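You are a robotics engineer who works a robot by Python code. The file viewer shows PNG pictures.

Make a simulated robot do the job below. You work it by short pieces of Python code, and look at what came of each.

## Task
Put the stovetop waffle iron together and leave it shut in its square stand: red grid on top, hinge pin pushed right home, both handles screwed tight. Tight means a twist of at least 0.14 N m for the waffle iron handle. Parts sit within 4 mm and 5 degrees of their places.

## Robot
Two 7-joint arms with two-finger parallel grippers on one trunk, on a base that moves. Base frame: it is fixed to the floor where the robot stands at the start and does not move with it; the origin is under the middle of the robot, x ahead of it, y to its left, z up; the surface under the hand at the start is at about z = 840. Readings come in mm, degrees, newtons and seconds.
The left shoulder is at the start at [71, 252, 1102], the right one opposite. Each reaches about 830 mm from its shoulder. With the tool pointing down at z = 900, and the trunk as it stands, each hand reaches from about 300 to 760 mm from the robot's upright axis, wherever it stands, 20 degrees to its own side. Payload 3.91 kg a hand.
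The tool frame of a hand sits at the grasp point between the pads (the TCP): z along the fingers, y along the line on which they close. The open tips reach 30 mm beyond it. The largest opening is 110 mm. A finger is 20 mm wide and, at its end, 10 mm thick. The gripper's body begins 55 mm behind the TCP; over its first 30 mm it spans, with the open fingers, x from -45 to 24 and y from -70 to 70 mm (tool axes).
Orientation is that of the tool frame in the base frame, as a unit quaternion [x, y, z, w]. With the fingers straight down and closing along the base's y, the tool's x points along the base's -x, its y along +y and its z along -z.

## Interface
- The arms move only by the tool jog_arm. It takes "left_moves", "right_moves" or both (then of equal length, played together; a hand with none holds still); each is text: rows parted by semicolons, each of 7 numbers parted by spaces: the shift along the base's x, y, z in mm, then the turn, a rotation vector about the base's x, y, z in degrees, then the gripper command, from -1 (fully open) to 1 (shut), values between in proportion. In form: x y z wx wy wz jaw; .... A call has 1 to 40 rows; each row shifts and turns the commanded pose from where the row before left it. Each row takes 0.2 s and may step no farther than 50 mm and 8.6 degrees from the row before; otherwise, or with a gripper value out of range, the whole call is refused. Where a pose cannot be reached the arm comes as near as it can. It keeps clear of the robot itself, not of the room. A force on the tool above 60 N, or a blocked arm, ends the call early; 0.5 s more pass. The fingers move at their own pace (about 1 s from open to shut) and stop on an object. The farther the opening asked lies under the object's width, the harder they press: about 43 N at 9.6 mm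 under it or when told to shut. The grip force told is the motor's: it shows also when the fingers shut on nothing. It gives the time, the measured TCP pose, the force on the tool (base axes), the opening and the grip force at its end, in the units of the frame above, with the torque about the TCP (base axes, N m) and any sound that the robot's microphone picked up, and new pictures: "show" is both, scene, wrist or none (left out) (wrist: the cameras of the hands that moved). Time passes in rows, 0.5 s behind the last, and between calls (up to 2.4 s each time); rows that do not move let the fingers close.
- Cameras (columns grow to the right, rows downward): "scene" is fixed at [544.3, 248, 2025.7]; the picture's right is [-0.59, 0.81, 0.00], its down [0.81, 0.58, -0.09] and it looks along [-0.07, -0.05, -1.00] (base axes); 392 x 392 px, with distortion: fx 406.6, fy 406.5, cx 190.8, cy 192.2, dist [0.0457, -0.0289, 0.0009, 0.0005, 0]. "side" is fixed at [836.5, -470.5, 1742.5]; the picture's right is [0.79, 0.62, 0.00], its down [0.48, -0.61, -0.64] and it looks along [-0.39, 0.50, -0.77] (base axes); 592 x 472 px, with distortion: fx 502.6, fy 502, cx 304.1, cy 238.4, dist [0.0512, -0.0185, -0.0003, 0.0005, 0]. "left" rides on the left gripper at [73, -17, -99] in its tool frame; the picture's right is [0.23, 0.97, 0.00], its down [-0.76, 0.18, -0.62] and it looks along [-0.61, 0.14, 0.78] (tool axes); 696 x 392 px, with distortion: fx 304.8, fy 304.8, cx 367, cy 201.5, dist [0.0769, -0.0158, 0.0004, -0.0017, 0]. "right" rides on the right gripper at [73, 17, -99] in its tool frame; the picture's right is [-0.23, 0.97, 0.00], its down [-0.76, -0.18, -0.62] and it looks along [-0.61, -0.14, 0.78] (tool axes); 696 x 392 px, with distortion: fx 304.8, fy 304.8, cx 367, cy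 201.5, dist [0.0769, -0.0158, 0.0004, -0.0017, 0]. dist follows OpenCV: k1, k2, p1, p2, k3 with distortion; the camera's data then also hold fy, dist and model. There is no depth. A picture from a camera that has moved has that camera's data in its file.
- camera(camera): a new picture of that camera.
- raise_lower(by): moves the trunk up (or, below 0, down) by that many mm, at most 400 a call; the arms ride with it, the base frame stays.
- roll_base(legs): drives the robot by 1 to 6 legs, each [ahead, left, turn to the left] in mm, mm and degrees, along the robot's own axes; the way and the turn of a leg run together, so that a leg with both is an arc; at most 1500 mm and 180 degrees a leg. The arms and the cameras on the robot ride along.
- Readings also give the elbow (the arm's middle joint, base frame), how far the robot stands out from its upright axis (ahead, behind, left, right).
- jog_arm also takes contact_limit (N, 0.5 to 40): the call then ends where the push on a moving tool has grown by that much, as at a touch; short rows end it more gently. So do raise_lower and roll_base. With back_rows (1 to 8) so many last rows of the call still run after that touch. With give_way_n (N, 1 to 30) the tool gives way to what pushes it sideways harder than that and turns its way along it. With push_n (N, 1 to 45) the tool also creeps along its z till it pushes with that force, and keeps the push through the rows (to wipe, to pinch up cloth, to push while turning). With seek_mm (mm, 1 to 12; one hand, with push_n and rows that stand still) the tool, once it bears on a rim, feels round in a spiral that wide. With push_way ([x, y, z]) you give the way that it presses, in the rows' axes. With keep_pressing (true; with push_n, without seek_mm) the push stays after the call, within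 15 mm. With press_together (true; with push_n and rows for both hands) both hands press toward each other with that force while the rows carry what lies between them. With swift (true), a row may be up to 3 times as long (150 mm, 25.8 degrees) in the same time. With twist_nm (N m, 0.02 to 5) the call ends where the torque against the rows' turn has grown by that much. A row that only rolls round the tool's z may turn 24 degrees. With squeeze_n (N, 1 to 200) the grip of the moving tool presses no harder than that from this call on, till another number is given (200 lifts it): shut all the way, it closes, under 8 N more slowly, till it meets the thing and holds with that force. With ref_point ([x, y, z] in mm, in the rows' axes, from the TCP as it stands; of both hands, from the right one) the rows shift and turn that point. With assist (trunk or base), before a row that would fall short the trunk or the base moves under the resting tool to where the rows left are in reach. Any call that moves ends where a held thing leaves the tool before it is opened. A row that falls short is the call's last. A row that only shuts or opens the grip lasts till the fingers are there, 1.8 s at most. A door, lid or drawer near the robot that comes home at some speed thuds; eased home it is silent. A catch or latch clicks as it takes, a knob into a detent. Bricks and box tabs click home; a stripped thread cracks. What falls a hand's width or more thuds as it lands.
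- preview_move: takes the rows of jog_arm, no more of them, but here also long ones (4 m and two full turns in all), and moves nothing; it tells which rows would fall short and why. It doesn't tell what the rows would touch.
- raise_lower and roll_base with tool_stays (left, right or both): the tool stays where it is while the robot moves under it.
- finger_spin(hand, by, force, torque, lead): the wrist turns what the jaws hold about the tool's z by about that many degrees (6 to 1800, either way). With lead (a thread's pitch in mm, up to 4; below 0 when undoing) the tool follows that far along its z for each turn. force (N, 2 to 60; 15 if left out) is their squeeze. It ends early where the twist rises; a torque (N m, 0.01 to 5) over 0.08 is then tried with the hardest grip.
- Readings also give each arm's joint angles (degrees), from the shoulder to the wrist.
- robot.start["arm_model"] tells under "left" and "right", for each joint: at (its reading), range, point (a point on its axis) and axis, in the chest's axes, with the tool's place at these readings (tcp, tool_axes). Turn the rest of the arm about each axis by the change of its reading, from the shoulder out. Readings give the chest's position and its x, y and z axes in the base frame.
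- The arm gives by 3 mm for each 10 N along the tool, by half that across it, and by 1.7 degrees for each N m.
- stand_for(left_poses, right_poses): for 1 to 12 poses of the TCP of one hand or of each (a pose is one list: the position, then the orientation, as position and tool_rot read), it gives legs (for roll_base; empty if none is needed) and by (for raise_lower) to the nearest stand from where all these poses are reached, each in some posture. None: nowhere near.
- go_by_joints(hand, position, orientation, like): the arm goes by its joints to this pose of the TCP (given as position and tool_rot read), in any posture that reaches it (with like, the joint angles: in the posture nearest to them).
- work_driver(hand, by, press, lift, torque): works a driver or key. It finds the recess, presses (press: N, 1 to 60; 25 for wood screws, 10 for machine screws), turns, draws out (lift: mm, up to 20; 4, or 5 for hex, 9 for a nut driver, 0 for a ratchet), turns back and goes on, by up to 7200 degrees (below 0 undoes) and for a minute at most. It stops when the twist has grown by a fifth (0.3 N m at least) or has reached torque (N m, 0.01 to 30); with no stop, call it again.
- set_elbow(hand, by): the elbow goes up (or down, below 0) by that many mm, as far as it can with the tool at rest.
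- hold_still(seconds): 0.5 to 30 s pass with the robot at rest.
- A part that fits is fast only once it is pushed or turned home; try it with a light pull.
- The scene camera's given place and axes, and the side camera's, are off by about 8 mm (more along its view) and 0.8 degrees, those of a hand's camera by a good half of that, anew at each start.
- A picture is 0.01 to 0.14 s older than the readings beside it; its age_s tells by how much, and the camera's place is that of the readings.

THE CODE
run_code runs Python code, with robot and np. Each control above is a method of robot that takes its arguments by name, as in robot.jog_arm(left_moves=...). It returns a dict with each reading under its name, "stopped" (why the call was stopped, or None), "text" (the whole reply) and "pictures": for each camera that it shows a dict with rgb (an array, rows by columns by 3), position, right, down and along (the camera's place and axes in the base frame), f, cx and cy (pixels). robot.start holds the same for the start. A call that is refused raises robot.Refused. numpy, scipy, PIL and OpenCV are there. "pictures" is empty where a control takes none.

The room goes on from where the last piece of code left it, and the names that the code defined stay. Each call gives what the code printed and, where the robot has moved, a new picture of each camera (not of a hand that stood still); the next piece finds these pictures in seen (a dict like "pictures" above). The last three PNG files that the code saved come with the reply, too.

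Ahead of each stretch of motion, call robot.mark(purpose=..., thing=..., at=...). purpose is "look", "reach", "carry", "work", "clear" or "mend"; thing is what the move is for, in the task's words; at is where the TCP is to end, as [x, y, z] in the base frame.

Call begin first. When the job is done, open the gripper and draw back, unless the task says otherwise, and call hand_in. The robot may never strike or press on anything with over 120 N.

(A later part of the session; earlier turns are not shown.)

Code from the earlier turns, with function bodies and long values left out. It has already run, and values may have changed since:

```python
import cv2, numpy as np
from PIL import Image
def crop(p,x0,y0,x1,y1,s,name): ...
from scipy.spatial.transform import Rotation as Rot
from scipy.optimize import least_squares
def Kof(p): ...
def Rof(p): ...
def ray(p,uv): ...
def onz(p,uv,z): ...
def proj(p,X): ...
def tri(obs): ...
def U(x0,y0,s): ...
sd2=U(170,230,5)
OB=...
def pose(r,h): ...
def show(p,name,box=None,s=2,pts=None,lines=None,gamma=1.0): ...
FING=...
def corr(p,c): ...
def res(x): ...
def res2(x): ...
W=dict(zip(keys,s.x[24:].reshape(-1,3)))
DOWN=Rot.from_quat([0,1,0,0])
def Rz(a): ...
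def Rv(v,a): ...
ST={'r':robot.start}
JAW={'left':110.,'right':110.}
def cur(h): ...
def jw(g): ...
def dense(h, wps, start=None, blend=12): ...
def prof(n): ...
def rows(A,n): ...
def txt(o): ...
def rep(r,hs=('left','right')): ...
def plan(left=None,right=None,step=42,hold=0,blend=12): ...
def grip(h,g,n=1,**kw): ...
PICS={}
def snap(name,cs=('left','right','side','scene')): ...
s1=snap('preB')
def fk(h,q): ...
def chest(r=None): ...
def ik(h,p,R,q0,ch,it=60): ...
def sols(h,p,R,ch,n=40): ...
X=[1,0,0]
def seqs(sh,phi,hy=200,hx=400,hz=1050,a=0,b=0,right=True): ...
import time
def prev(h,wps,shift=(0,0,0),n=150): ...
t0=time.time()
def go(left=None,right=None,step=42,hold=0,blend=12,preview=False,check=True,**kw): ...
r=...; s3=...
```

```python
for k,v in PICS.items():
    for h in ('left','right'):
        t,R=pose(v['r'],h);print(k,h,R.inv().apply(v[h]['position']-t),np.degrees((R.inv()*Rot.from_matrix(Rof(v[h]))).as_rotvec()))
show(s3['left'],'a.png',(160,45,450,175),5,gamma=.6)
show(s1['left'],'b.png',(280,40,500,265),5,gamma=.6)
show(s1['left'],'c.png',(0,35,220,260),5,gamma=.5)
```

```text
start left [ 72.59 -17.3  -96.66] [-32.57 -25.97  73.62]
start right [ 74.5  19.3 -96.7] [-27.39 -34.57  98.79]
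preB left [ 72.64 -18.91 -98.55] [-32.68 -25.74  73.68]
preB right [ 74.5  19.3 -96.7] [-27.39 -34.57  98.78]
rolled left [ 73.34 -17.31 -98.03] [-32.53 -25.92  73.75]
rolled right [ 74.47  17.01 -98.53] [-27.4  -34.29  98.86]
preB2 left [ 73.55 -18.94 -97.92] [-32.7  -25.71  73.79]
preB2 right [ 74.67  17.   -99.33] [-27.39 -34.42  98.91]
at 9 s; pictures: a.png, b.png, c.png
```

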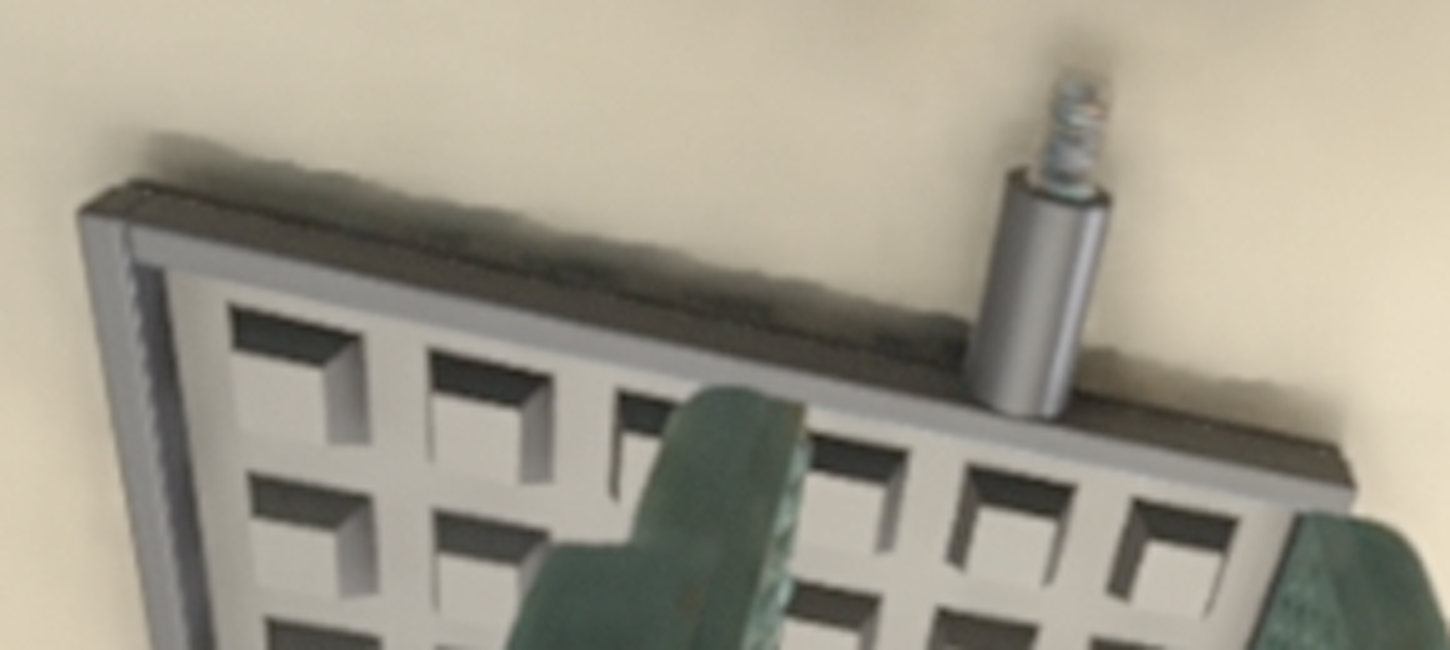

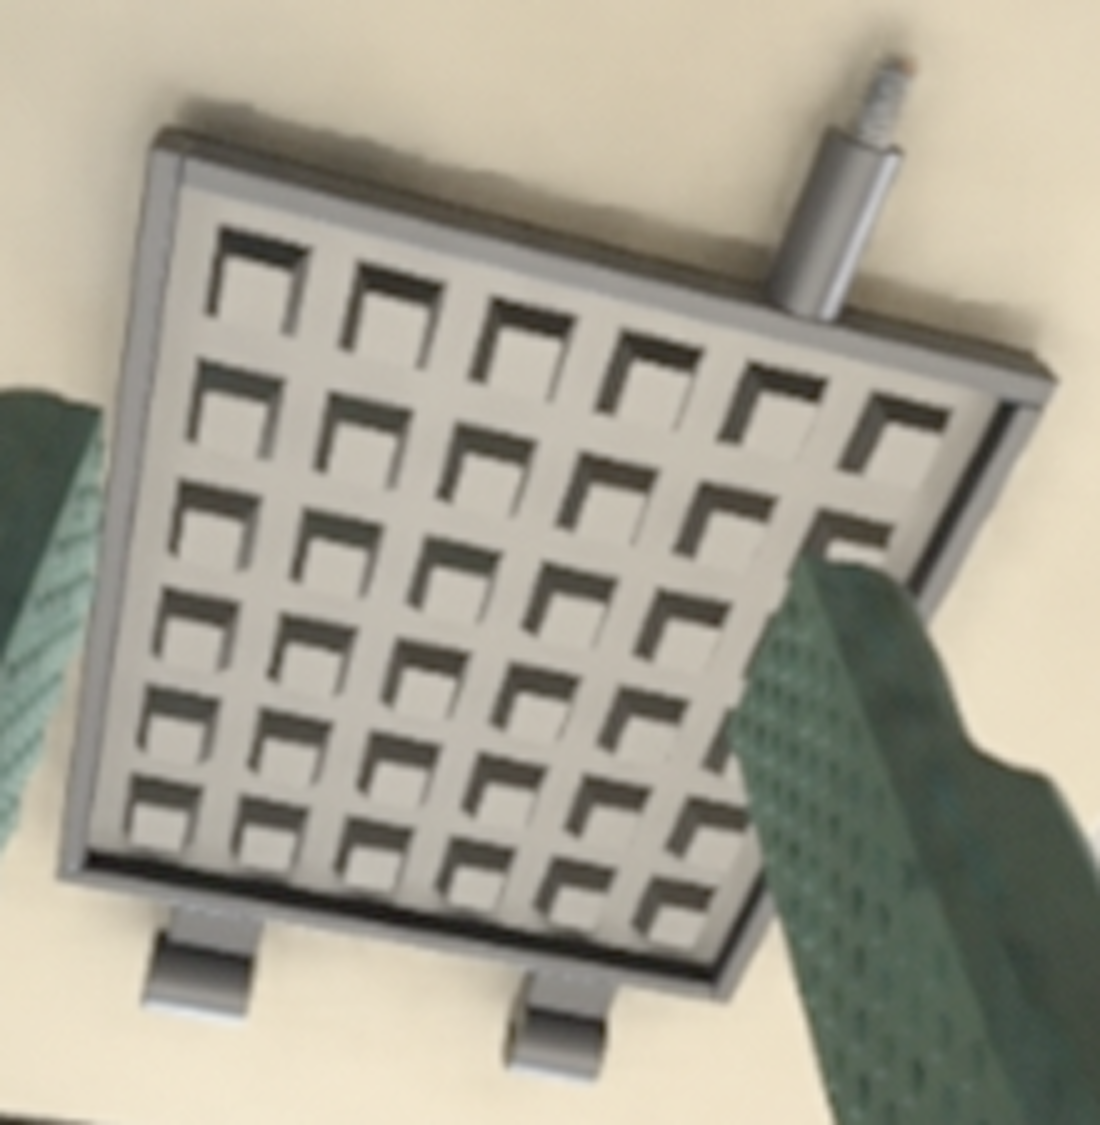

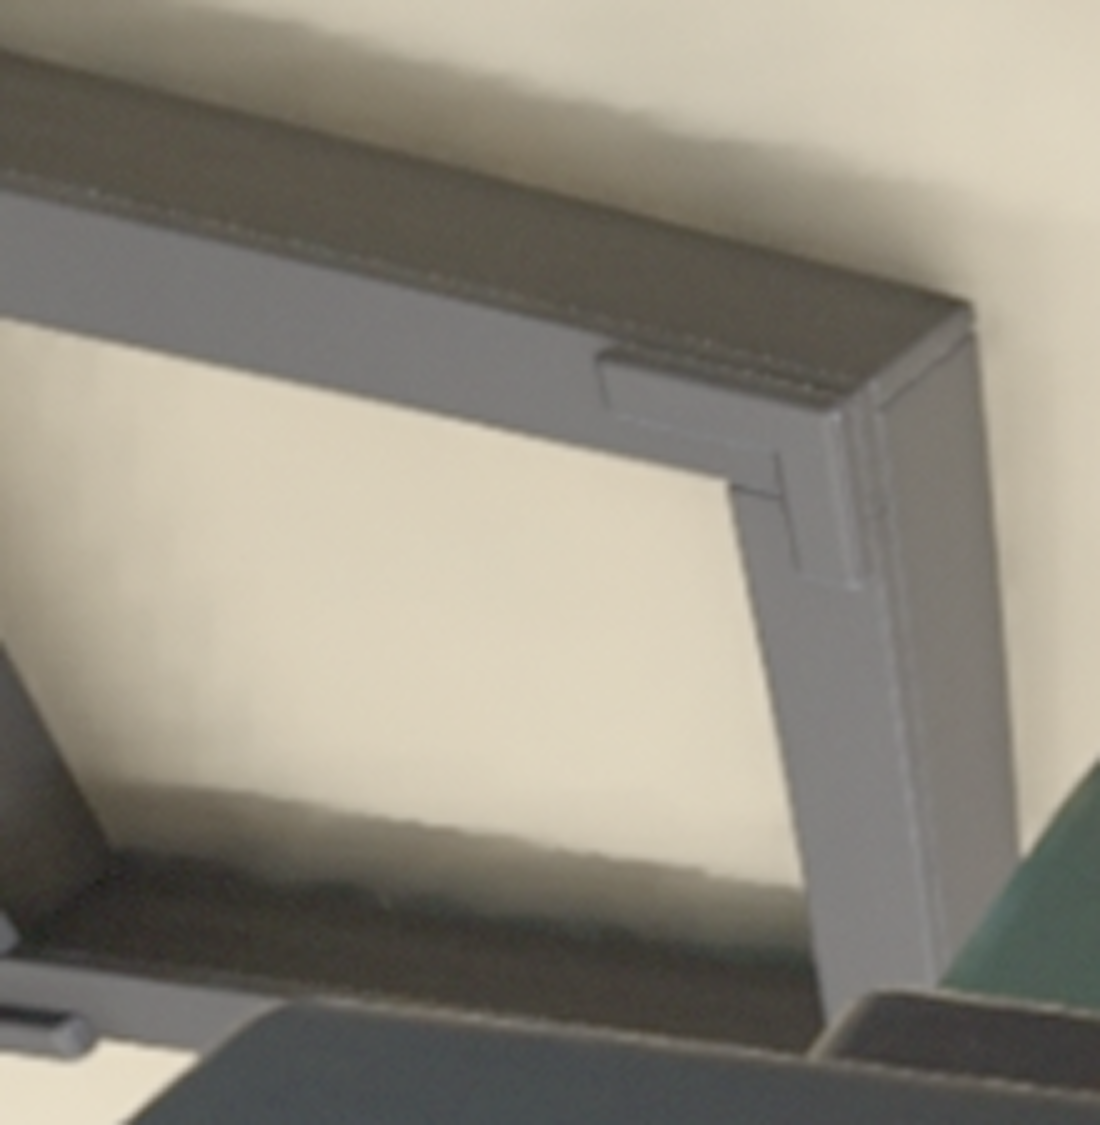

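```python
PAR={};PRI={};OBS=[];EXTRA=[]
def par(n,v,sig=None):
    PAR[n]=np.atleast_1d(np.array(v,float))
    if sig is not None: PRI[n]=(PAR[n].copy(),np.array(sig,float))
NOM={}
for h,sg in (('left',-1),('right',1)):
    NOM[h]=(np.array([73,17*sg,-99.]),Rot.concatenate([pose(v['r'],h)[1].inv()*Rot.from_matrix(Rof(v[h])) for v in PICS.values()]).mean().as_matrix())
    par('c_'+h,np.zeros(6),[4,4,7,.5,.5,.5]);par('f_'+h,0,.003)
for c_ in ('scene','side'): par('c_'+c_,np.zeros(6),[6,6,12,.6,.6,.6]);par('f_'+c_,0,.003)
def rod(v): return cv2.Rodrigues(np.radians(np.array(v,float)))[0]
def tool(k,h,Q=None):
    Q=Q or PAR;t,R=pose(PICS[k]['r'],h);d=Q.get('v_%s_%s'%(k,h),np.zeros(6));return t+d[:3],rod(d[3:])@R.as_matrix()
def cam(k,c,Q=None):
    Q=Q or PAR;p=dict(PICS[k][c]);d=Q['c_'+c]
    if c in NOM: t,R=tool(k,c,Q);o=t+R@NOM[c][0];R=R@NOM[c][1]
    else: o=np.array(p['position']);R=Rof(p)
    p['position']=o+R@d[:3];p['right'],p['down'],p['along']=(R@rod(d[3:])).T;p['f']*=1+Q['f_'+c][0];p['fy']*=1+Q['f_'+c][0];return p
def ob(k,c,fn,uv,sig=.4):
    if c in NOM and 'v_%s_%s'%(k,c) not in PAR: par('v_%s_%s'%(k,c),np.zeros(6),[.6,.6,.6,.12,.12,.12])
    OBS.append((k,c,fn,np.array(uv,float),sig))
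def solve(free=None,verbose=True):
    names=[n for n in PAR if free is None or any(n.startswith(f) for f in free)];ix=np.cumsum([0]+[len(PAR[n]) for n in names])
    def un(x):
        Q=dict(PAR);Q.update({n:x[ix[i]:ix[i+1]] for i,n in enumerate(names)});return Q
    G={}
    for o in OBS: G.setdefault(o[:2],[]).append(o)
    def f(x):
        Q=un(x);r=[]
        for (k,c),L in G.items():
            r.append(((proj(cam(k,c,Q),[o[2](Q) for o in L])-np.array([o[3] for o in L]))/np.array([[o[4]] for o in L])).ravel())
        for n,(v,s) in PRI.items(): r.append((Q[n]-v)/s)
        for e in EXTRA: r.append(np.atleast_1d(e(Q)))
        return np.concatenate(r)
    s=least_squares(f,np.concatenate([PAR[n] for n in names]),loss='soft_l1',f_scale=1.5,x_scale='jac',max_nfev=25);PAR.update(un(s.x))
    sd_=np.sqrt(np.diag(np.linalg.pinv(s.jac.T@s.jac)))
    if verbose:
        print('cost',round(s.cost,1),'n',len(s.fun))
        for i,n in enumerate(names):
            if verbose is True or any(n.startswith(v) for v in verbose): print(n,np.round(PAR[n],3 if n[0]=='f' else 2).tolist(),'+-',sd_[ix[i]:ix[i+1]])
        for i,o in enumerate(OBS):
            e=proj(cam(o[0],o[1]),o[2](PAR))[0]-o[3]
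            if np.abs(e).max()>3*o[4]: print('  outlier',i,o[0],o[1],o[3],e)
def flat(n,Q,p):
    x,y,a=Q[n];a=np.radians(a);return np.array([x+np.cos(a)*p[0]-np.sin(a)*p[1],y+np.sin(a)*p[0]+np.cos(a)*p[1],Q['zt'][0]+p[2]])
par('zt',840,4);par('S',[485,327,-6]);par('B',[452,582,-6]);par('R',[368,-98,76.6])
par('sdim',[84.5,38,44,65,76,84],20) # outer, ledge, lug top, inner, lug inner, lug outer
par('gdim',[75,13,7,22,7.5],20) # half, thick, floor, pitch, stud half
par('stem',[30,7,24,12],20) # offset, height, shank, stud
par('kn',[93,13,30,50],[20,3,20,20])
Sp=lambda i,j,r,z,n='S':(lambda Q:flat(n,Q,(i*Q['sdim'][r],j*Q['sdim'][r],0 if z is None else Q['sdim'][z])))
gc=lambda i,j,top=1:(lambda Q:(i*Q['gdim'][0],j*Q['gdim'][0],top*Q['gdim'][1]))
gs=lambda r,c,j,i=-1:(lambda Q:((r-2.5)*Q['gdim'][3]+i*Q['gdim'][4],(c-2.5)*Q['gdim'][3]+j*Q['gdim'][4],Q['gdim'][2]))
gsh=lambda Q:(-Q['gdim'][0]-Q['stem'][2],Q['stem'][0],Q['stem'][1])
gtip=lambda Q:(-Q['gdim'][0]-Q['stem'][2]-Q['stem'][3],Q['stem'][0],Q['stem'][1])
gk=lambda j,e:(lambda Q:(Q['kn'][0],j*Q['kn'][e],Q['kn'][1]))
F=lambda n,g:(lambda Q:flat(n,Q,g(Q)))
def TP(k,h,p):
    def f(Q): t,R=tool(k,h,Q);return t+R@np.array(p(Q) if callable(p) else p,float)
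    return f
sg={'-':-1,'+':1}
for k,o in OB.items():
    if k[:2]=='Sb': fn=Sp(sg[k[2]],sg[k[3]],0,None)
    elif k[0]=='S': fn=Sp(sg[k[1]],sg[k[2]],5,2)
    elif k=='Btip': fn=F('B',gtip)
    elif k[0] in 'BR': fn=F(k[0],gc(sg[k[1]],sg[k[2]])) if k[0]=='B' else F('R',gc(sg[k[2]],-1))
    else: par('p_'+k,W[k]);fn=(lambda n:lambda Q:Q[n])('p_'+k)
    for c_,uv in o.items(): ob('start',c_,fn,uv,.7)
EXTRA.append(lambda Q:(Q['p_T+'][2]-Q['zt'][0])/1.)
ob('start','side',F('R',gc(-1,1)),sd2(95,291),.7);ob('start','side',F('R',gc(1,1)),sd2(385,114),.7)
for h in FING:
    for Xt,uv in FING[h]: ob('start',h,TP('start',h,Xt),uv,1.2)
a=U(160,45,5);b=U(280,40,5);c_=U(0,35,5)
for (r_,cc,j),uv in {(0,0,-1):(229,302),(0,0,1):(362,333),(0,1,-1):(428,348),(0,1,1):(553,377),(0,2,-1):(614,390),(0,3,1):(909,451),(0,4,-1):(965,463),(0,4,1):(1077,487),(0,5,-1):(1132,497),(0,5,1):(1240,519),(1,0,-1):(247,472),(1,0,1):(373,497),(1,1,-1):(434,508)}.items(): ob('preB2','left',F('B',gs(r_,cc,j)),a(*uv))
for g,uv in [(gc(-1,-1),(77,212)),(gc(-1,1),(1357,490)),(gc(-1,-1,0),(135,178)),(gc(-1,1,0),(1336,443)),(gsh,(1060,186)),(gtip,(1083,75))]: ob('preB2','left',F('B',g),a(*uv),.6)
for (r_,cc,j),uv in {(0,0,-1):(218,226),(0,0,1):(314,248),(0,1,-1):(356,260),(0,1,1):(446,282),(0,2,-1):(490,294),(0,2,1):(578,316),(0,3,-1):(620,328),(0,3,1):(705,348),(0,4,-1):(747,361),(0,4,1):(830,381),(0,5,-1):(872,392),(0,5,1):(952,411),(5,0,-1):(131,773),(5,0,1):(203,786),(5,2,-1):(346,813),(5,2,1):(413,825),(5,5,-1):(652,873),(5,5,1):(715,884),(3,0,-1):(161,587),(3,0,1):(241,603),(3,4,-1):(617,686),(3,4,1):(688,701)}.items(): ob('preB','left',F('B',gs(r_,cc,j)),b(*uv))
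for g,uv in [(gc(-1,-1),(152,145)),(gc(-1,1),(1059,379)),(gc(1,1),(728,1003)),(gc(1,-1),(57,881)),(gc(-1,-1,0),(170,126)),(gc(-1,1,0),(1032,351)),(gsh,(866,142)),(gtip,(903,60)),(gk(-1,3),(150,970)),(gk(-1,2),(253,985)),(gk(1,2),(514,1038)),(gk(1,3),(604,1048))]: ob('preB','left',F('B',g),b(*uv),.6)
for fn,uv in [(Sp(-1,1,0,None),(976,304)),(Sp(-1,1,3,1),(729,482)),(Sp(-1,1,4,2),(777,452)),(Sp(-1,1,5,2),(842,410)),(Sp(1,-1,3,1),(15,953))]: ob('preB','left',fn,c_(*uv),.6)
for k,y,uv in [('preB2',-21.55,a(806,405)),('preB2',21.55,a(1298,512)),('preB',-30.05,b(103,408)),('preB',30.05,b(803,555))]: ob(k,'left',TP(k,'left',(10,y,30)),uv,1.2)
f2=U(0,0,2)
ob('preB','left',lambda Q:Q['p_T+'],f2(1245,52),.8);ob('preB2','left',lambda Q:Q['p_T+'],f2(1190,37),.8)
t0=time.time();solve();print(time.time()-t0)
```

```text
cost 58.2 n 331
c_left [-0.12, -1.32, 11.13, 0.17, -0.16, 0.46] +- [0.43 0.45 0.72 0.16 0.15 0.15]
f_left [0.001] +- [0.]
c_right [4.64, -5.24, -3.35, 0.18, 0.97, 0.22] +- [0.8  0.87 0.9  0.29 0.25 0.18]
f_right [0.0] +- [0.]
c_scene [4.11, 3.5, -2.79, -0.07, -0.15, 0.39] +- [5.11 5.51 4.51 0.27 0.24 0.18]
f_scene [-0.0] +- [0.]
c_side [-1.57, 4.95, -0.95, -0.07, 0.19, 0.18] +- [4.3  3.96 4.97 0.2  0.2  0.2 ]
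f_side [-0.0] +- [0.]
zt [838.01] +- [1.16]
S [484.18, 327.58, -6.56] +- [0.97 0.8  0.18]
B [452.24, 580.62, -6.11] +- [0.85 0.61 0.17]
R [367.82, -96.09, 76.71] +- [1.74 1.57 0.34]
sdim [85.03, 37.44, 43.38, 65.27, 75.9, 85.04] +- [0.41 1.02 0.87 0.44 0.55 0.31]
gdim [74.26, 13.13, 5.39, 22.36, 7.44] +- [0.29 0.55 0.46 0.09 0.06]
stem [29.92, 8.04, 26.12, 11.65] +- [0.34 1.27 0.44 0.43]
kn [92.76, 15.77, 29.9, 51.69] +- [1.75 1.75 0.61 0.62]
v_start_left [0.25, -0.16, 0.01, -0.02, -0.05, 0.07] +- [0.58 0.56 0.55 0.1  0.11 0.1 ]
v_start_right [-0.07, 0.08, -0.07, 0.02, -0.0, 0.01] +- [0.59 0.59 0.58 0.12 0.12 0.12]
p_H1f [624.1, 456.06, 852.88] +- [1.63 1.47 2.42]
p_H1e [696.34, 364.16, 850.39] +- [1.76 1.6  2.22]
p_Ptip [584.54, 85.11, 841.69] +- [1.78 1.45 2.45]
p_Phead [572.27, -33.34, 847.53] +- [1.89 1.55 1.83]
p_H2e [456.52, -389.98, 846.84] +- [2.52 2.65 2.2 ]
p_T+ [316.05, 732.59, 837.47] +- [0.88 1.35 1.59]
v_preB2_left [0.14, -0.33, -0.3, -0.03, 0.02, -0.18] +- [0.48 0.53 0.51 0.11 0.12 0.12]
v_preB_left [-0.34, 0.4, 0.46, 0.07, 0.05, 0.07] +- [0.46 0.49 0.49 0.11 0.11 0.09]
2.6448471546173096
at 9 s; pictures: none, as the robot has not moved
```

```python
g=flat('B',PAR,(-86.5,30,0));RB=Rz(PAR['B'][2])*DOWN
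robot.mark(purpose='reach',thing='black grid',at=[g[0],g[1],869])
r=go(left=[([g[0],g[1],876],RB,30)],step=30)
s4=snap('atB');show(s4['left'],'a.png',(60,40,560,300),3,gamma=.6)
p,R=cur('left')
r=go(left=[([g[0],g[1],867.5],RB,30)],step=1.5,contact_limit=3)
```

```text
left [368.4 617.8 874.2] z [0.002, 0.002, -1.0] y [0.104, 0.995, 0.002] F [-0.7, -0.5, 0.1] T [0.01, 0.0, 0.04] gap 28.8 0.0 q [-6.5, 88.2, 29.4, 128.3, -95.4, 85.6, -148.2]
  > left joints allow a turn about the tool's z of: [20.0, -320.0]
STOPPED: stopped in row 7 (left hand): the force on the tool changed by as much as was asked; the commanded pose now lies on the row's line, as far along as the tool got
left [369.5 621.6 869. ] z [0.002, -0.0, -1.0] y [0.112, 0.994, 0.0] F [0.5, 0.1, -0.6] T [-0.02, -0.01, 0.01] gap 28.8 0.0 q [-6.7, 88.2, 29.1, 127.8, -95.6, 85.1, -149.2]
  > left joints allow a turn about the tool's z of: [20.0, -320.0]
  > stopped in row 7 (left hand): the force on the tool changed by as much as was asked; the commanded pose now lies on the row's line, as far along as the tool got
at 12 s; pictures: scene, left, side, a.png
```

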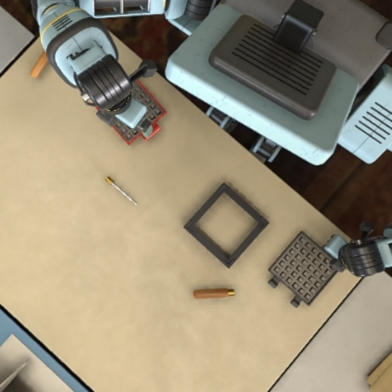

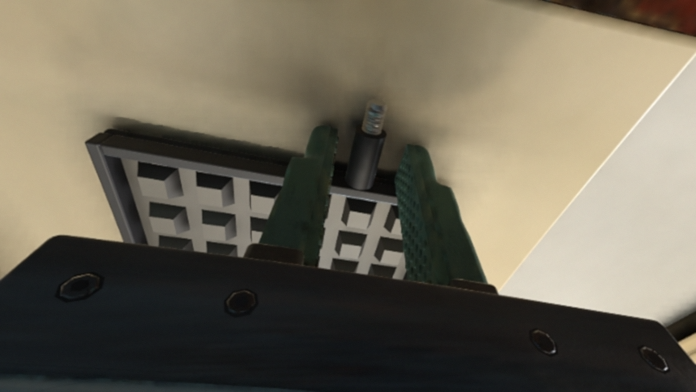

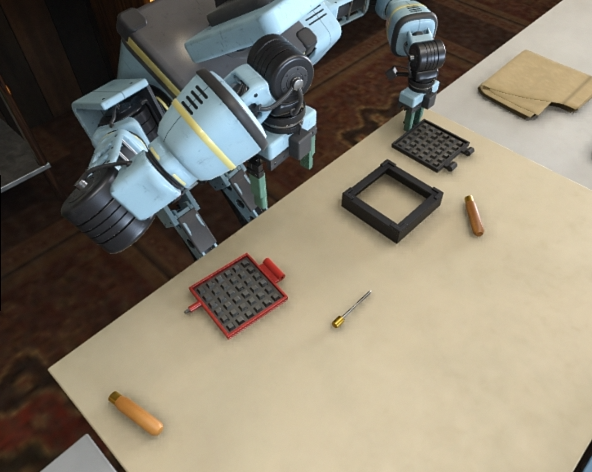

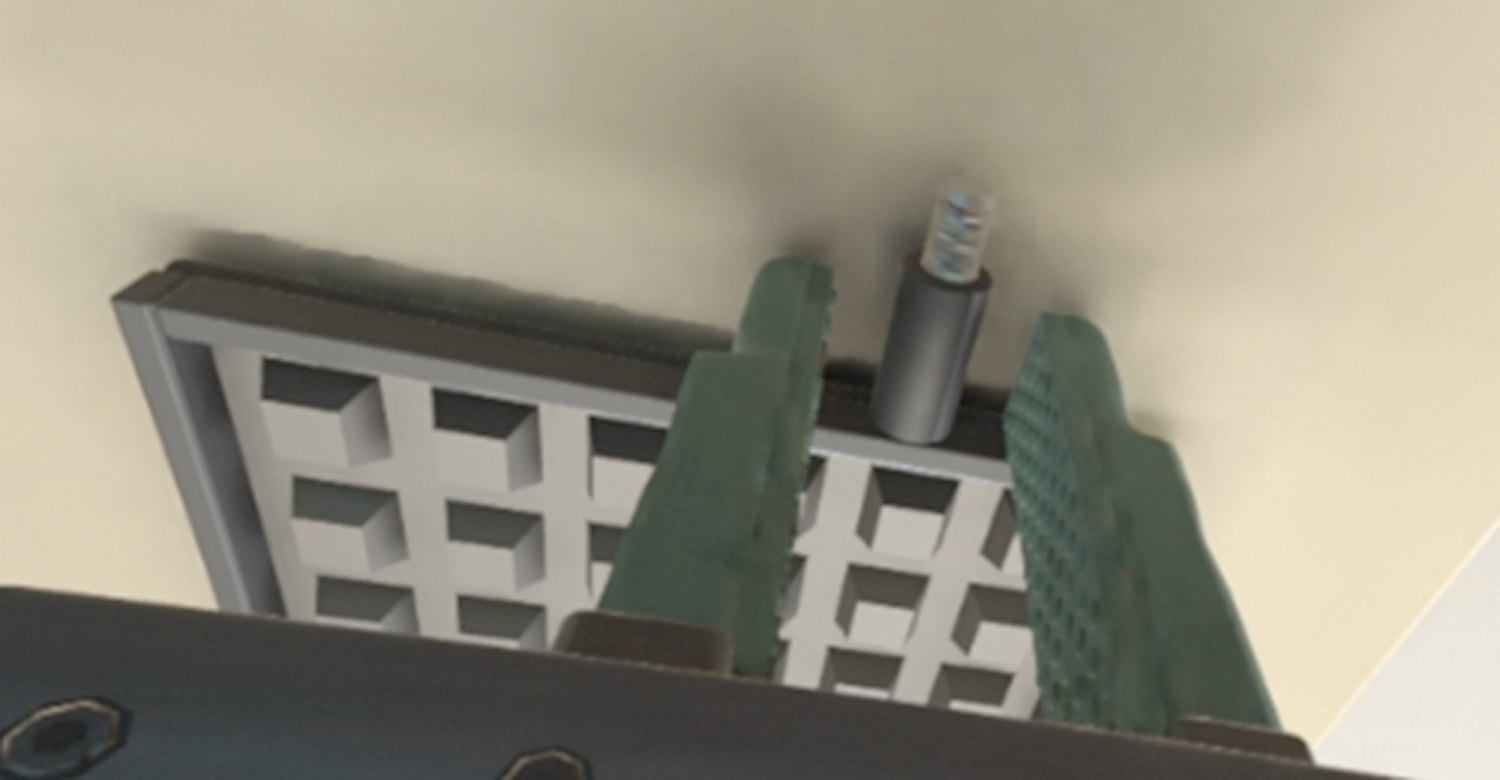

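```python
s5=snap('atB2');show(s5['left'],'a.png',(60,40,560,300),3,gamma=.6)
def camtcp(p,h):
    R=Rof(p)@NOM[h][1].T;return np.array(p['position'])-R@NOM[h][0],Rot.from_matrix(R)
for k,v in PICS.items():
    for h in ('left','right'):
        t,R=pose(v['r'],h);t2,R2=camtcp(v[h],h);print(k,h,t,t2,np.degrees((R*DOWN.inv()).as_rotvec()),np.degrees((R2*DOWN.inv()).as_rotvec()))
    print('   chest',v['r']['chest position'],v['r']['robot x, y, heading'])
```

```text
start left [ 364.4  360.9 1197.7] [ 364.93  360.42 1195.42] [0.   0.11 0.  ] [-0.13  0.03  0.04]
start right [ 432.2    0.  1171. ] [ 430.81    2.17 1168.8 ] [0. 0. 0.] [-0.08 -0.06  0.01]
   chest [52.6, -0.2, 1112.2] [1.7, 1.3, -0.2]
preB left [ 368.   556.1 1002.6] [ 368.15  554.39 1002.14] [ 0.    0.11 -4.47] [ 0.08  0.14 -4.41]
preB right [ 432.2    0.1 1170.9] [ 430.81    2.27 1168.71] [0. 0. 0.] [-0.09 -0.06  0.02]
   chest [52.6, -0.2, 1112.6] [1.7, 1.3, -0.2]
rolled left [ 370.2  547.7 1004.3] [ 369.84  547.17 1003.31] [ 0.11  0.23 -4.59] [ 0.02  0.23 -4.65]
rolled right [ 433.2   -7.3 1169.1] [ 431.58   -7.05 1168.48] [-0.11  0.   -0.23] [-0.    0.09 -0.2 ]
   chest [65.4, 198.1, 1110.9] [8.1, 195.6, -0.4]
preB2 left [368.6 620.5 936.4] [367.8  618.84 935.3 ] [-0.11 -0.11 -5.96] [ 0.03 -0.07 -5.99]
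preB2 right [ 432.8   -8.  1168.7] [ 431.07   -7.97 1168.98] [-0.11  0.   -0.23] [-0.06  0.03 -0.29]
   chest [63.9, 196.8, 1110.8] [8.0, 195.7, -0.4]
atB left [368.4 617.8 874.2] [369.31 618.44 872.17] [ 0.11 -0.11 -5.96] [ 0.02  0.1  -6.06]
atB right [ 432.8   -8.  1168.6] [ 431.17   -7.97 1168.98] [-0.11  0.   -0.23] [-0.07  0.03 -0.27]
   chest [63.9, 196.7, 1110.8] [8.0, 195.7, -0.4]
atB2 left [369.5 621.6 869. ] [369.22 620.25 869.49] [ 0.   -0.11 -6.42] [-0.03  0.08 -6.53]
atB2 right [ 432.8   -8.1 1168.6] [ 431.07   -8.07 1168.98] [-0.11  0.   -0.23] [-0.06  0.03 -0.28]
   chest [63.8, 196.7, 1110.8] [8.0, 195.7, -0.4]
at 12 s; pictures: a.png
```

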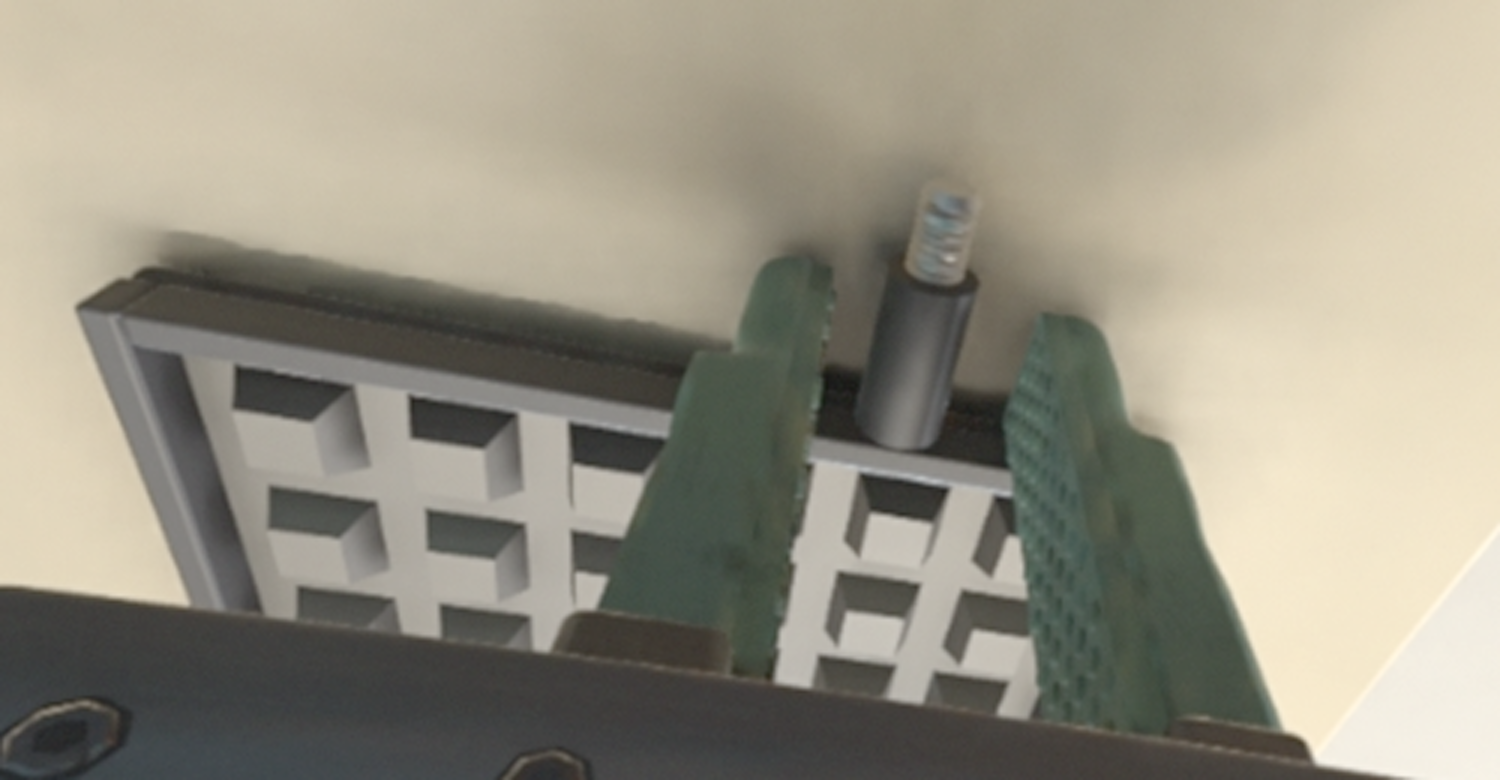

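```python
def avgpose(r,p,h):
    t,R=pose(r,h);t2,R2=camtcp(p,h);t2=t2-R2.apply([0,0,.7])
    return (t+t2)/2,Rot.concatenate([R,R2,R2]).mean()
_TC={}
def tool(k,h,Q=None):
    Q=Q or PAR
    if (k,h) not in _TC:
        t,R=avgpose(PICS[k]['r'],PICS[k][h],h);_TC[k,h]=(t,R.as_matrix())
    t,R=_TC[k,h];d=Q.get('v_%s_%s'%(k,h),np.zeros(6));return t+d[:3],rod(d[3:])@R
def cur(h):
    if ST.get('for_'+h) is not ST['r']:
        ST['pose_'+h]=avgpose(ST['r'],robot.camera(camera=h)['pictures'][h],h);ST['for_'+h]=ST['r']
    return ST['pose_'+h]
def rel(h,d,rv=None,g=None):
    p,R=cur(h);return (p+np.array(d,float),R if rv is None else Rot.from_rotvec(np.radians(rv))*R,g)
robot.mark(purpose='reach',thing='black grid',at=[369,620,869])
r=robot.jog_arm(left_moves='0 -0.4 0.5 0 0 0.3 %.3f; 0 0 0 0 0 0 1; 0 0 0 0 0 0 1'%jw(24));ST['r']=r;JAW['left']=0;rep(r,['left'])
s6=snap('gripB')
robot.mark(purpose='carry',thing='black grid',at=[402,367,907])
r=go(left=[rel('left',[0,0,22])],step=10,hold=3)
s7=snap('liftB')
show(s6['left'],'a.png',(60,40,560,300),3,gamma=.6);show(s7['left'],'b.png',(60,40,560,300),3,gamma=.6);show(s7['side'],'c.png',(370,70,490,190),7,gamma=.6)
```

```text
left [369.3 621.5 869.4] z [-0.0, -0.002, -1.0] y [0.106, 0.994, -0.002] F [-0.3, 0.2, 0.4] T [-0.03, 0.03, -0.07] gap 12.5 43.9 q [-6.6, 88.2, 29.1, 127.8, -95.6, 85.2, -148.8]
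left [367.6 621.1 892.6] z [-0.01, 0.003, -1.0] y [0.104, 0.995, 0.001] F [-0.6, 0.0, -4.1] T [0.08, 0.29, -0.01] gap 12.4 43.0 q [-4.2, 87.8, 31.3, 128.0, -92.9, 89.6, -148.9]
  > left joints allow a turn about the tool's z of: [20.0, -320.0]
at 14 s; pictures: scene, left, side, a.png, b.png, c.png
```

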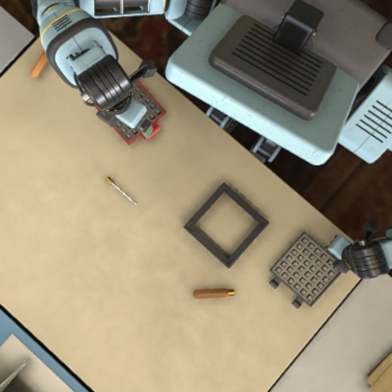

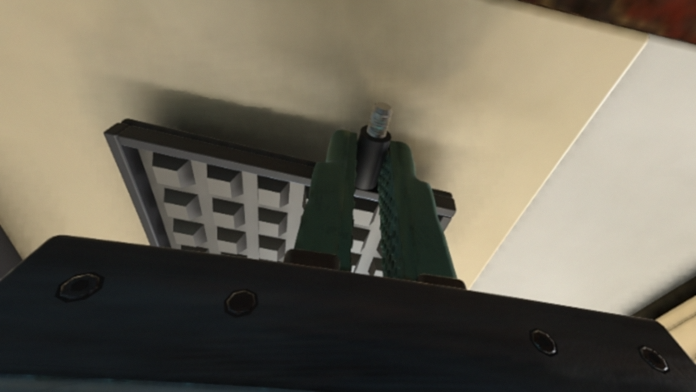

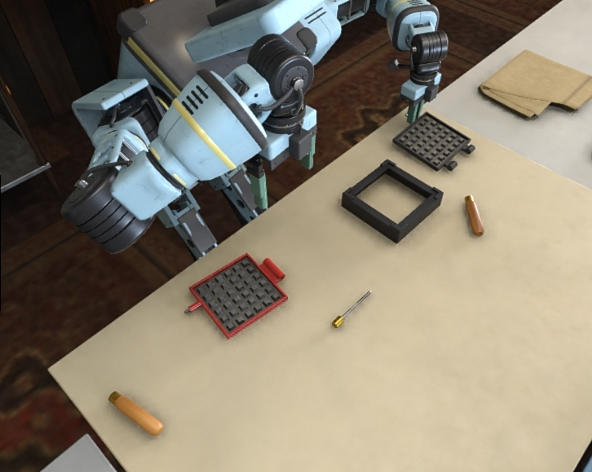

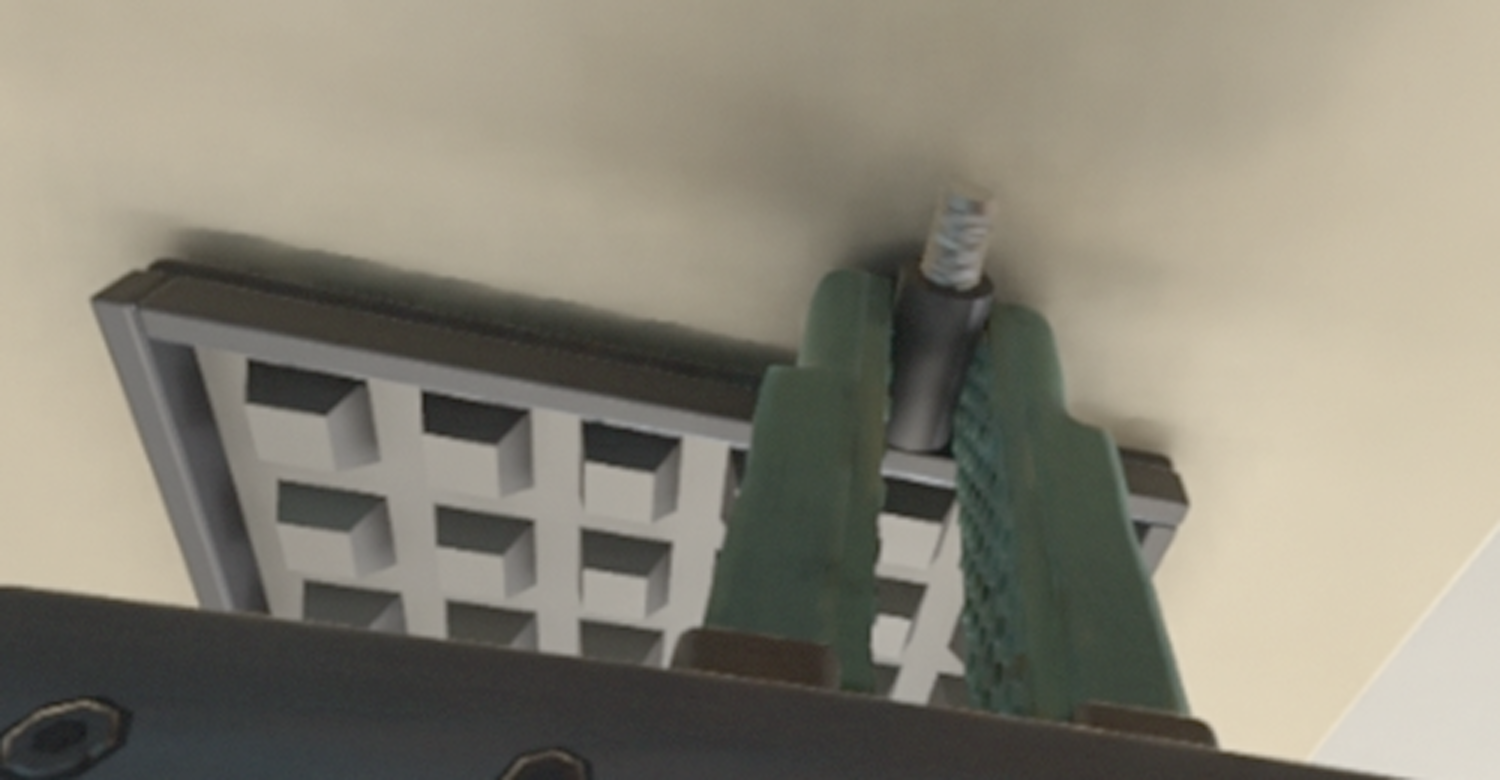

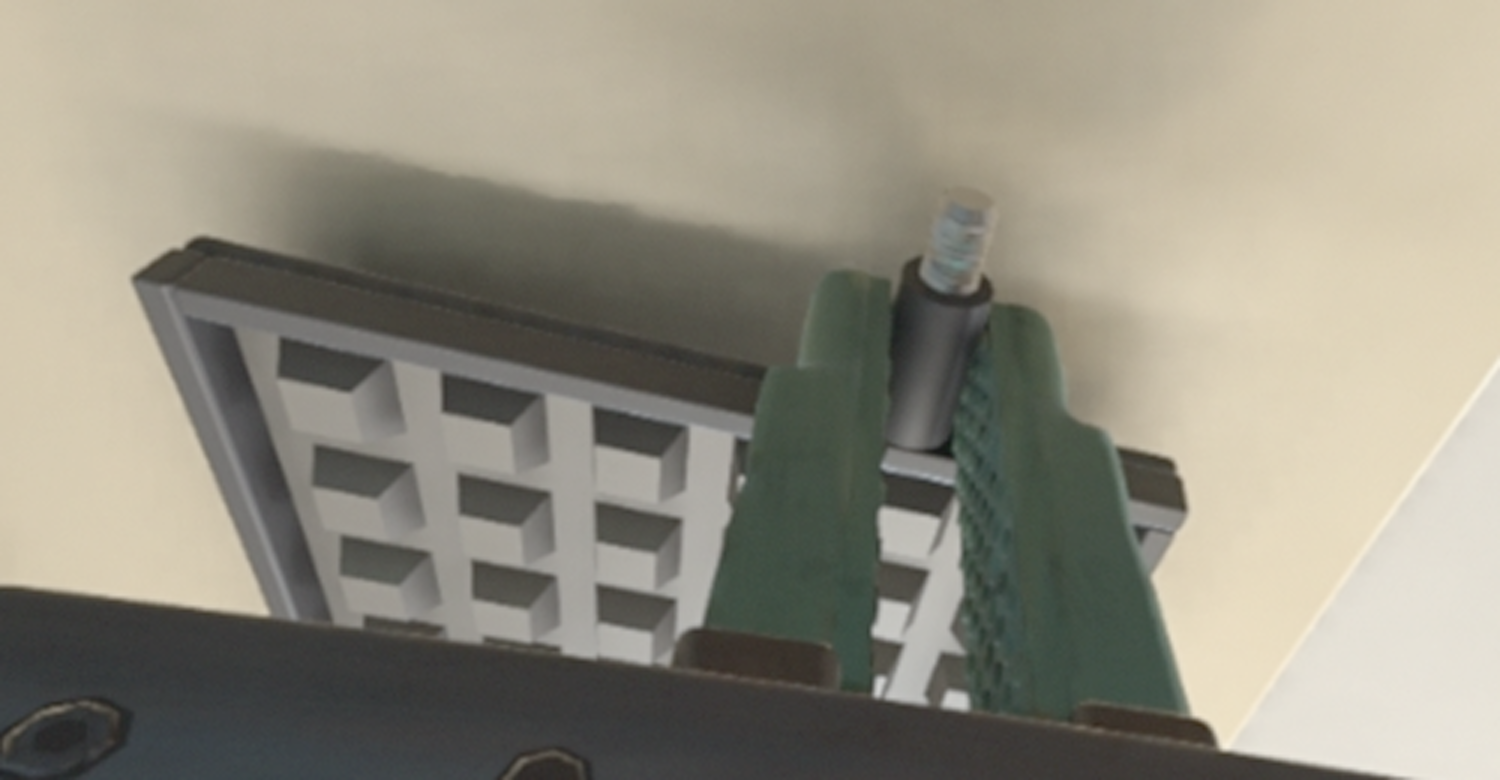

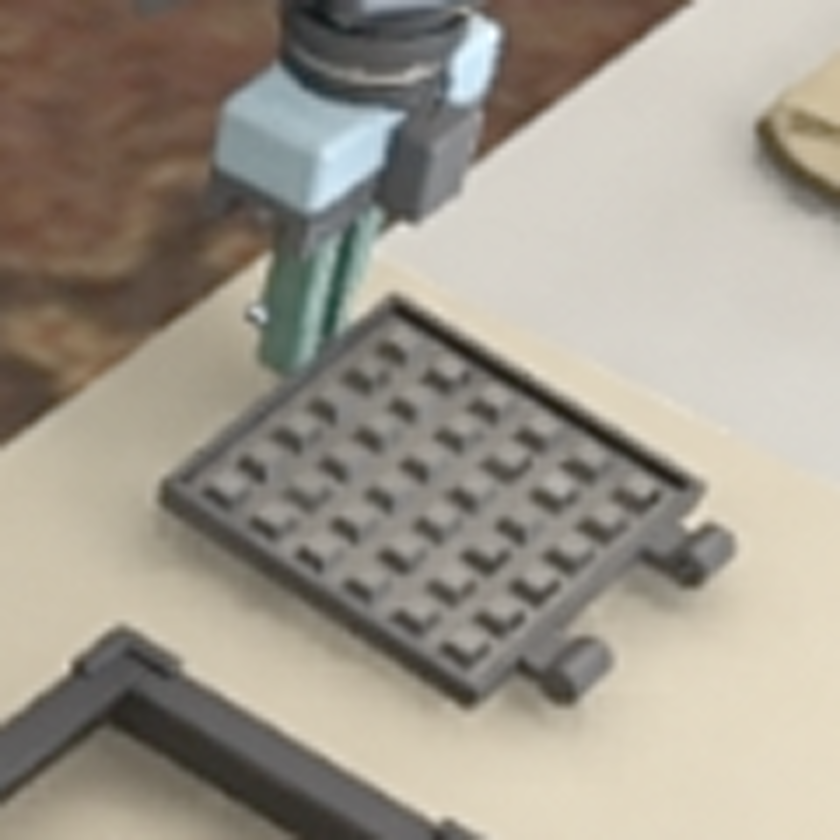

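```python
u3=U(60,40,3)
D6={(0,0,-1):(249,358),(0,0,1):(366,381),(0,1,-1):(423,391),(0,1,1):(530,411),(0,2,-1):(583,421),(0,2,1):(683,439),(1,0,-1):(279,479),(1,0,1):(386,497),(1,1,-1):(436,505),(1,1,1):(535,521),(1,2,-1):(582,529),(1,2,1):(674,544)}
D7={(0,0,-1):(280,337),(0,0,1):(388,361),(0,1,-1):(442,373),(0,1,1):(544,396),(0,2,-1):(595,407),(0,2,1):(689,427),(1,0,-1):(315,445),(1,0,1):(412,464),(1,1,-1):(459,474),(1,1,1):(551,492),(1,2,-1):(597,502),(1,2,1):(684,519),(2,0,-1):(342,535),(2,0,1):(430,551),(2,1,-1):(472,559),(2,1,1):(557,575),(2,2,-1):(598,583),(2,2,1):(678,599)}
D5={(0,0,-1):(236,365),(0,0,1):(354,386),(0,1,-1):(410,396),(0,1,1):(519,415),(0,2,-1):(571,423),(1,0,-1):(270,485),(1,0,1):(376,502),(1,1,-1):(427,510),(1,1,1):(526,525),(0,4,-1):(861,474),(0,4,1):(949,490),(1,4,-1):(838,573),(1,4,1):(921,585)}
for k_,uv in D5.items(): ob('atB2','left',F('B',gs(*k_)),u3(*uv))
for g_,uv in [(gc(-1,-1),(77,307)),(gsh,(934,273)),(gtip,(954,186))]: ob('atB2','left',F('B',g_),u3(*uv),.6)
for y,uv in [(-14.4,(833,267)),(14.4,(1043,313))]: ob('atB2','left',TP('atB2','left',(10,y,30)),u3(*uv),1.2)
EXTRA.append(lambda Q:(tool('atB2','left',Q)[0][2]-30-Q['zt'][0])/.4)
solve(verbose=['c_l','zt','S','B','sdim','gdim','stem','kn'])
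def pnp(L,x0):
    # L: (camera dict, model point, uv)
    f=lambda x:np.concatenate([proj(p,x[:3]+rod(x[3:])@R0@np.array(m,float))[0]-uv for p,m,uv in L])
    R0=x0[1];s=least_squares(f,np.r_[x0[0],0,0,0]);print('rms',np.sqrt(np.mean(s.fun**2)).round(2));return s.x[:3],rod(s.x[3:])@R0
for k,D,e in (('gripB',D6,[(91,299),(1190,502)]),('liftB',D7,[(132,277),(1188,510)])):
    p=cam(k,'left');L=[(p,gs(*k_)(PAR),u3(*uv)) for k_,uv in D.items()]+[(p,gc(-1,-1)(PAR),u3(*e[0])),(p,gc(-1,1)(PAR),u3(*e[1]))]
    t,R=pnp(L,(flat('B',PAR,(0,0,0)),np.eye(3)));print(t,Rot.from_matrix(R).as_euler('ZYX',degrees=True),[round((t+R@[i*74,j*74,0])[2],1) for i,j in ((-1,-1),(-1,1),(1,-1),(1,1))])
    tt,RT=tool(k,'left');print(' in hand',RT.T@(t-tt),Rot.from_matrix(DOWN.as_matrix()@RT.T@R).as_euler('ZYX',degrees=True))
n=robot.camera(camera='left')['pictures']['left']
Image.fromarray(np.clip(128+2*(n['rgb'].astype(int)-s7['left']['rgb']),0,255).astype(np.uint8)).save('a.png')
```

```text
cost 72.6 n 374
c_left [-0.14, -0.91, 10.43, 0.27, -0.12, 0.4] +- [0.4  0.4  0.65 0.14 0.14 0.14]
zt [839.32] +- [0.71]
S [483.22, 327.74, -6.48] +- [0.88 0.74 0.17]
B [450.99, 580.16, -6.09] +- [0.67 0.52 0.16]
sdim [84.99, 36.56, 42.86, 64.96, 75.77, 84.85] +- [0.41 0.94 0.81 0.43 0.54 0.3 ]
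gdim [74.08, 12.66, 4.84, 22.29, 7.43] +- [0.24 0.48 0.45 0.07 0.04]
stem [29.64, 6.95, 26.04, 11.8] +- [0.25 1.06 0.41 0.3 ]
kn [92.11, 15.5, 29.78, 51.49] +- [1.7  1.71 0.59 0.6 ]
rms 0.26
[451.12 582.03 839.23] [-6.58 -0.08 -0.26] [np.float64(839.5), np.float64(838.8), np.float64(839.7), np.float64(839.0)]
 in hand [-84.75 -29.98  30.96] [-0.46 -0.13 -0.23]
rms 0.49
[448.34 583.35 850.05] [-6.26  6.27  2.81] [np.float64(854.5), np.float64(861.7), np.float64(838.4), np.float64(845.6)]
 in hand [-84.25 -29.25  41.2 ] [-0.3   5.6   2.78]
at 14 s; pictures: a.png
```

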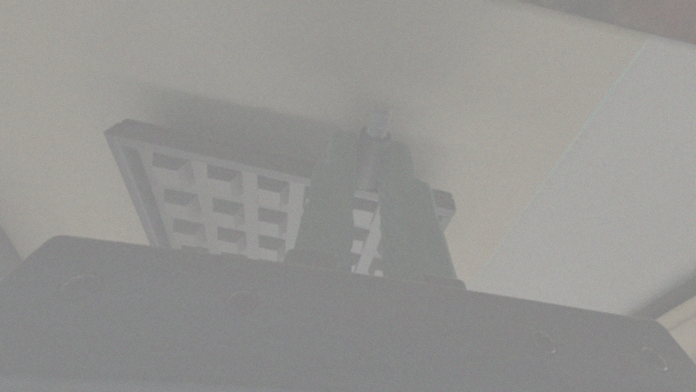

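```python
Bx=np.array([451,582,-6.4]);PAR['B2']=Bx
k=flat('B2',PAR,(91,0,0));print(k)
robot.mark(purpose='mend',thing='black grid',at=[k[0],k[1],871])
r=go(left=[rel('left',[0,0,-21.5])],step=8)
r=grip('left',34)
p,R=cur('left')
r=go(left=[(p+[0,0,45],None,55),([k[0],k[1],915],Rz(-6.4)*DOWN,110)],step=36,blend=9)
s8=snap('preK');show(s8['left'],'a.png',(150,20,600,260),3.4,gamma=.6)
```

```text
[541.43 571.86 839.32]
left [368.5 620.2 872.3] z [0.014, 0.001, -1.0] y [0.104, 0.995, 0.003] F [0.7, 1.0, -0.6] T [-0.05, -0.26, -0.01] gap 12.5 43.0 q [-5.7, 86.8, 29.2, 128.4, -96.4, 86.1, -148.8]
  > left joints allow a turn about the tool's z of: [20.0, -320.0]
left [369.7 620.8 869.9] z [0.002, 0.002, -1.0] y [0.102, 0.995, 0.002] F [-0.3, 0.6, 1.0] T [0.04, -0.04, 0.05] gap 34.6 0.1 q [-5.9, 87.8, 28.7, 128.0, -95.8, 85.6, -148.7]
left [541.8 570.3 916.2] z [-0.002, 0.004, -1.0] y [0.112, 0.994, 0.004] F [1.0, 0.3, -0.1] T [0.0, -0.02, 0.0] gap 107.9 0.1 q [-25.3, 128.9, 40.0, 95.5, -69.5, 68.4, -155.2]
  > left joints allow a turn about the tool's z of: [20.0, -340.0]
at 19 s; pictures: scene, left, side, a.png
```

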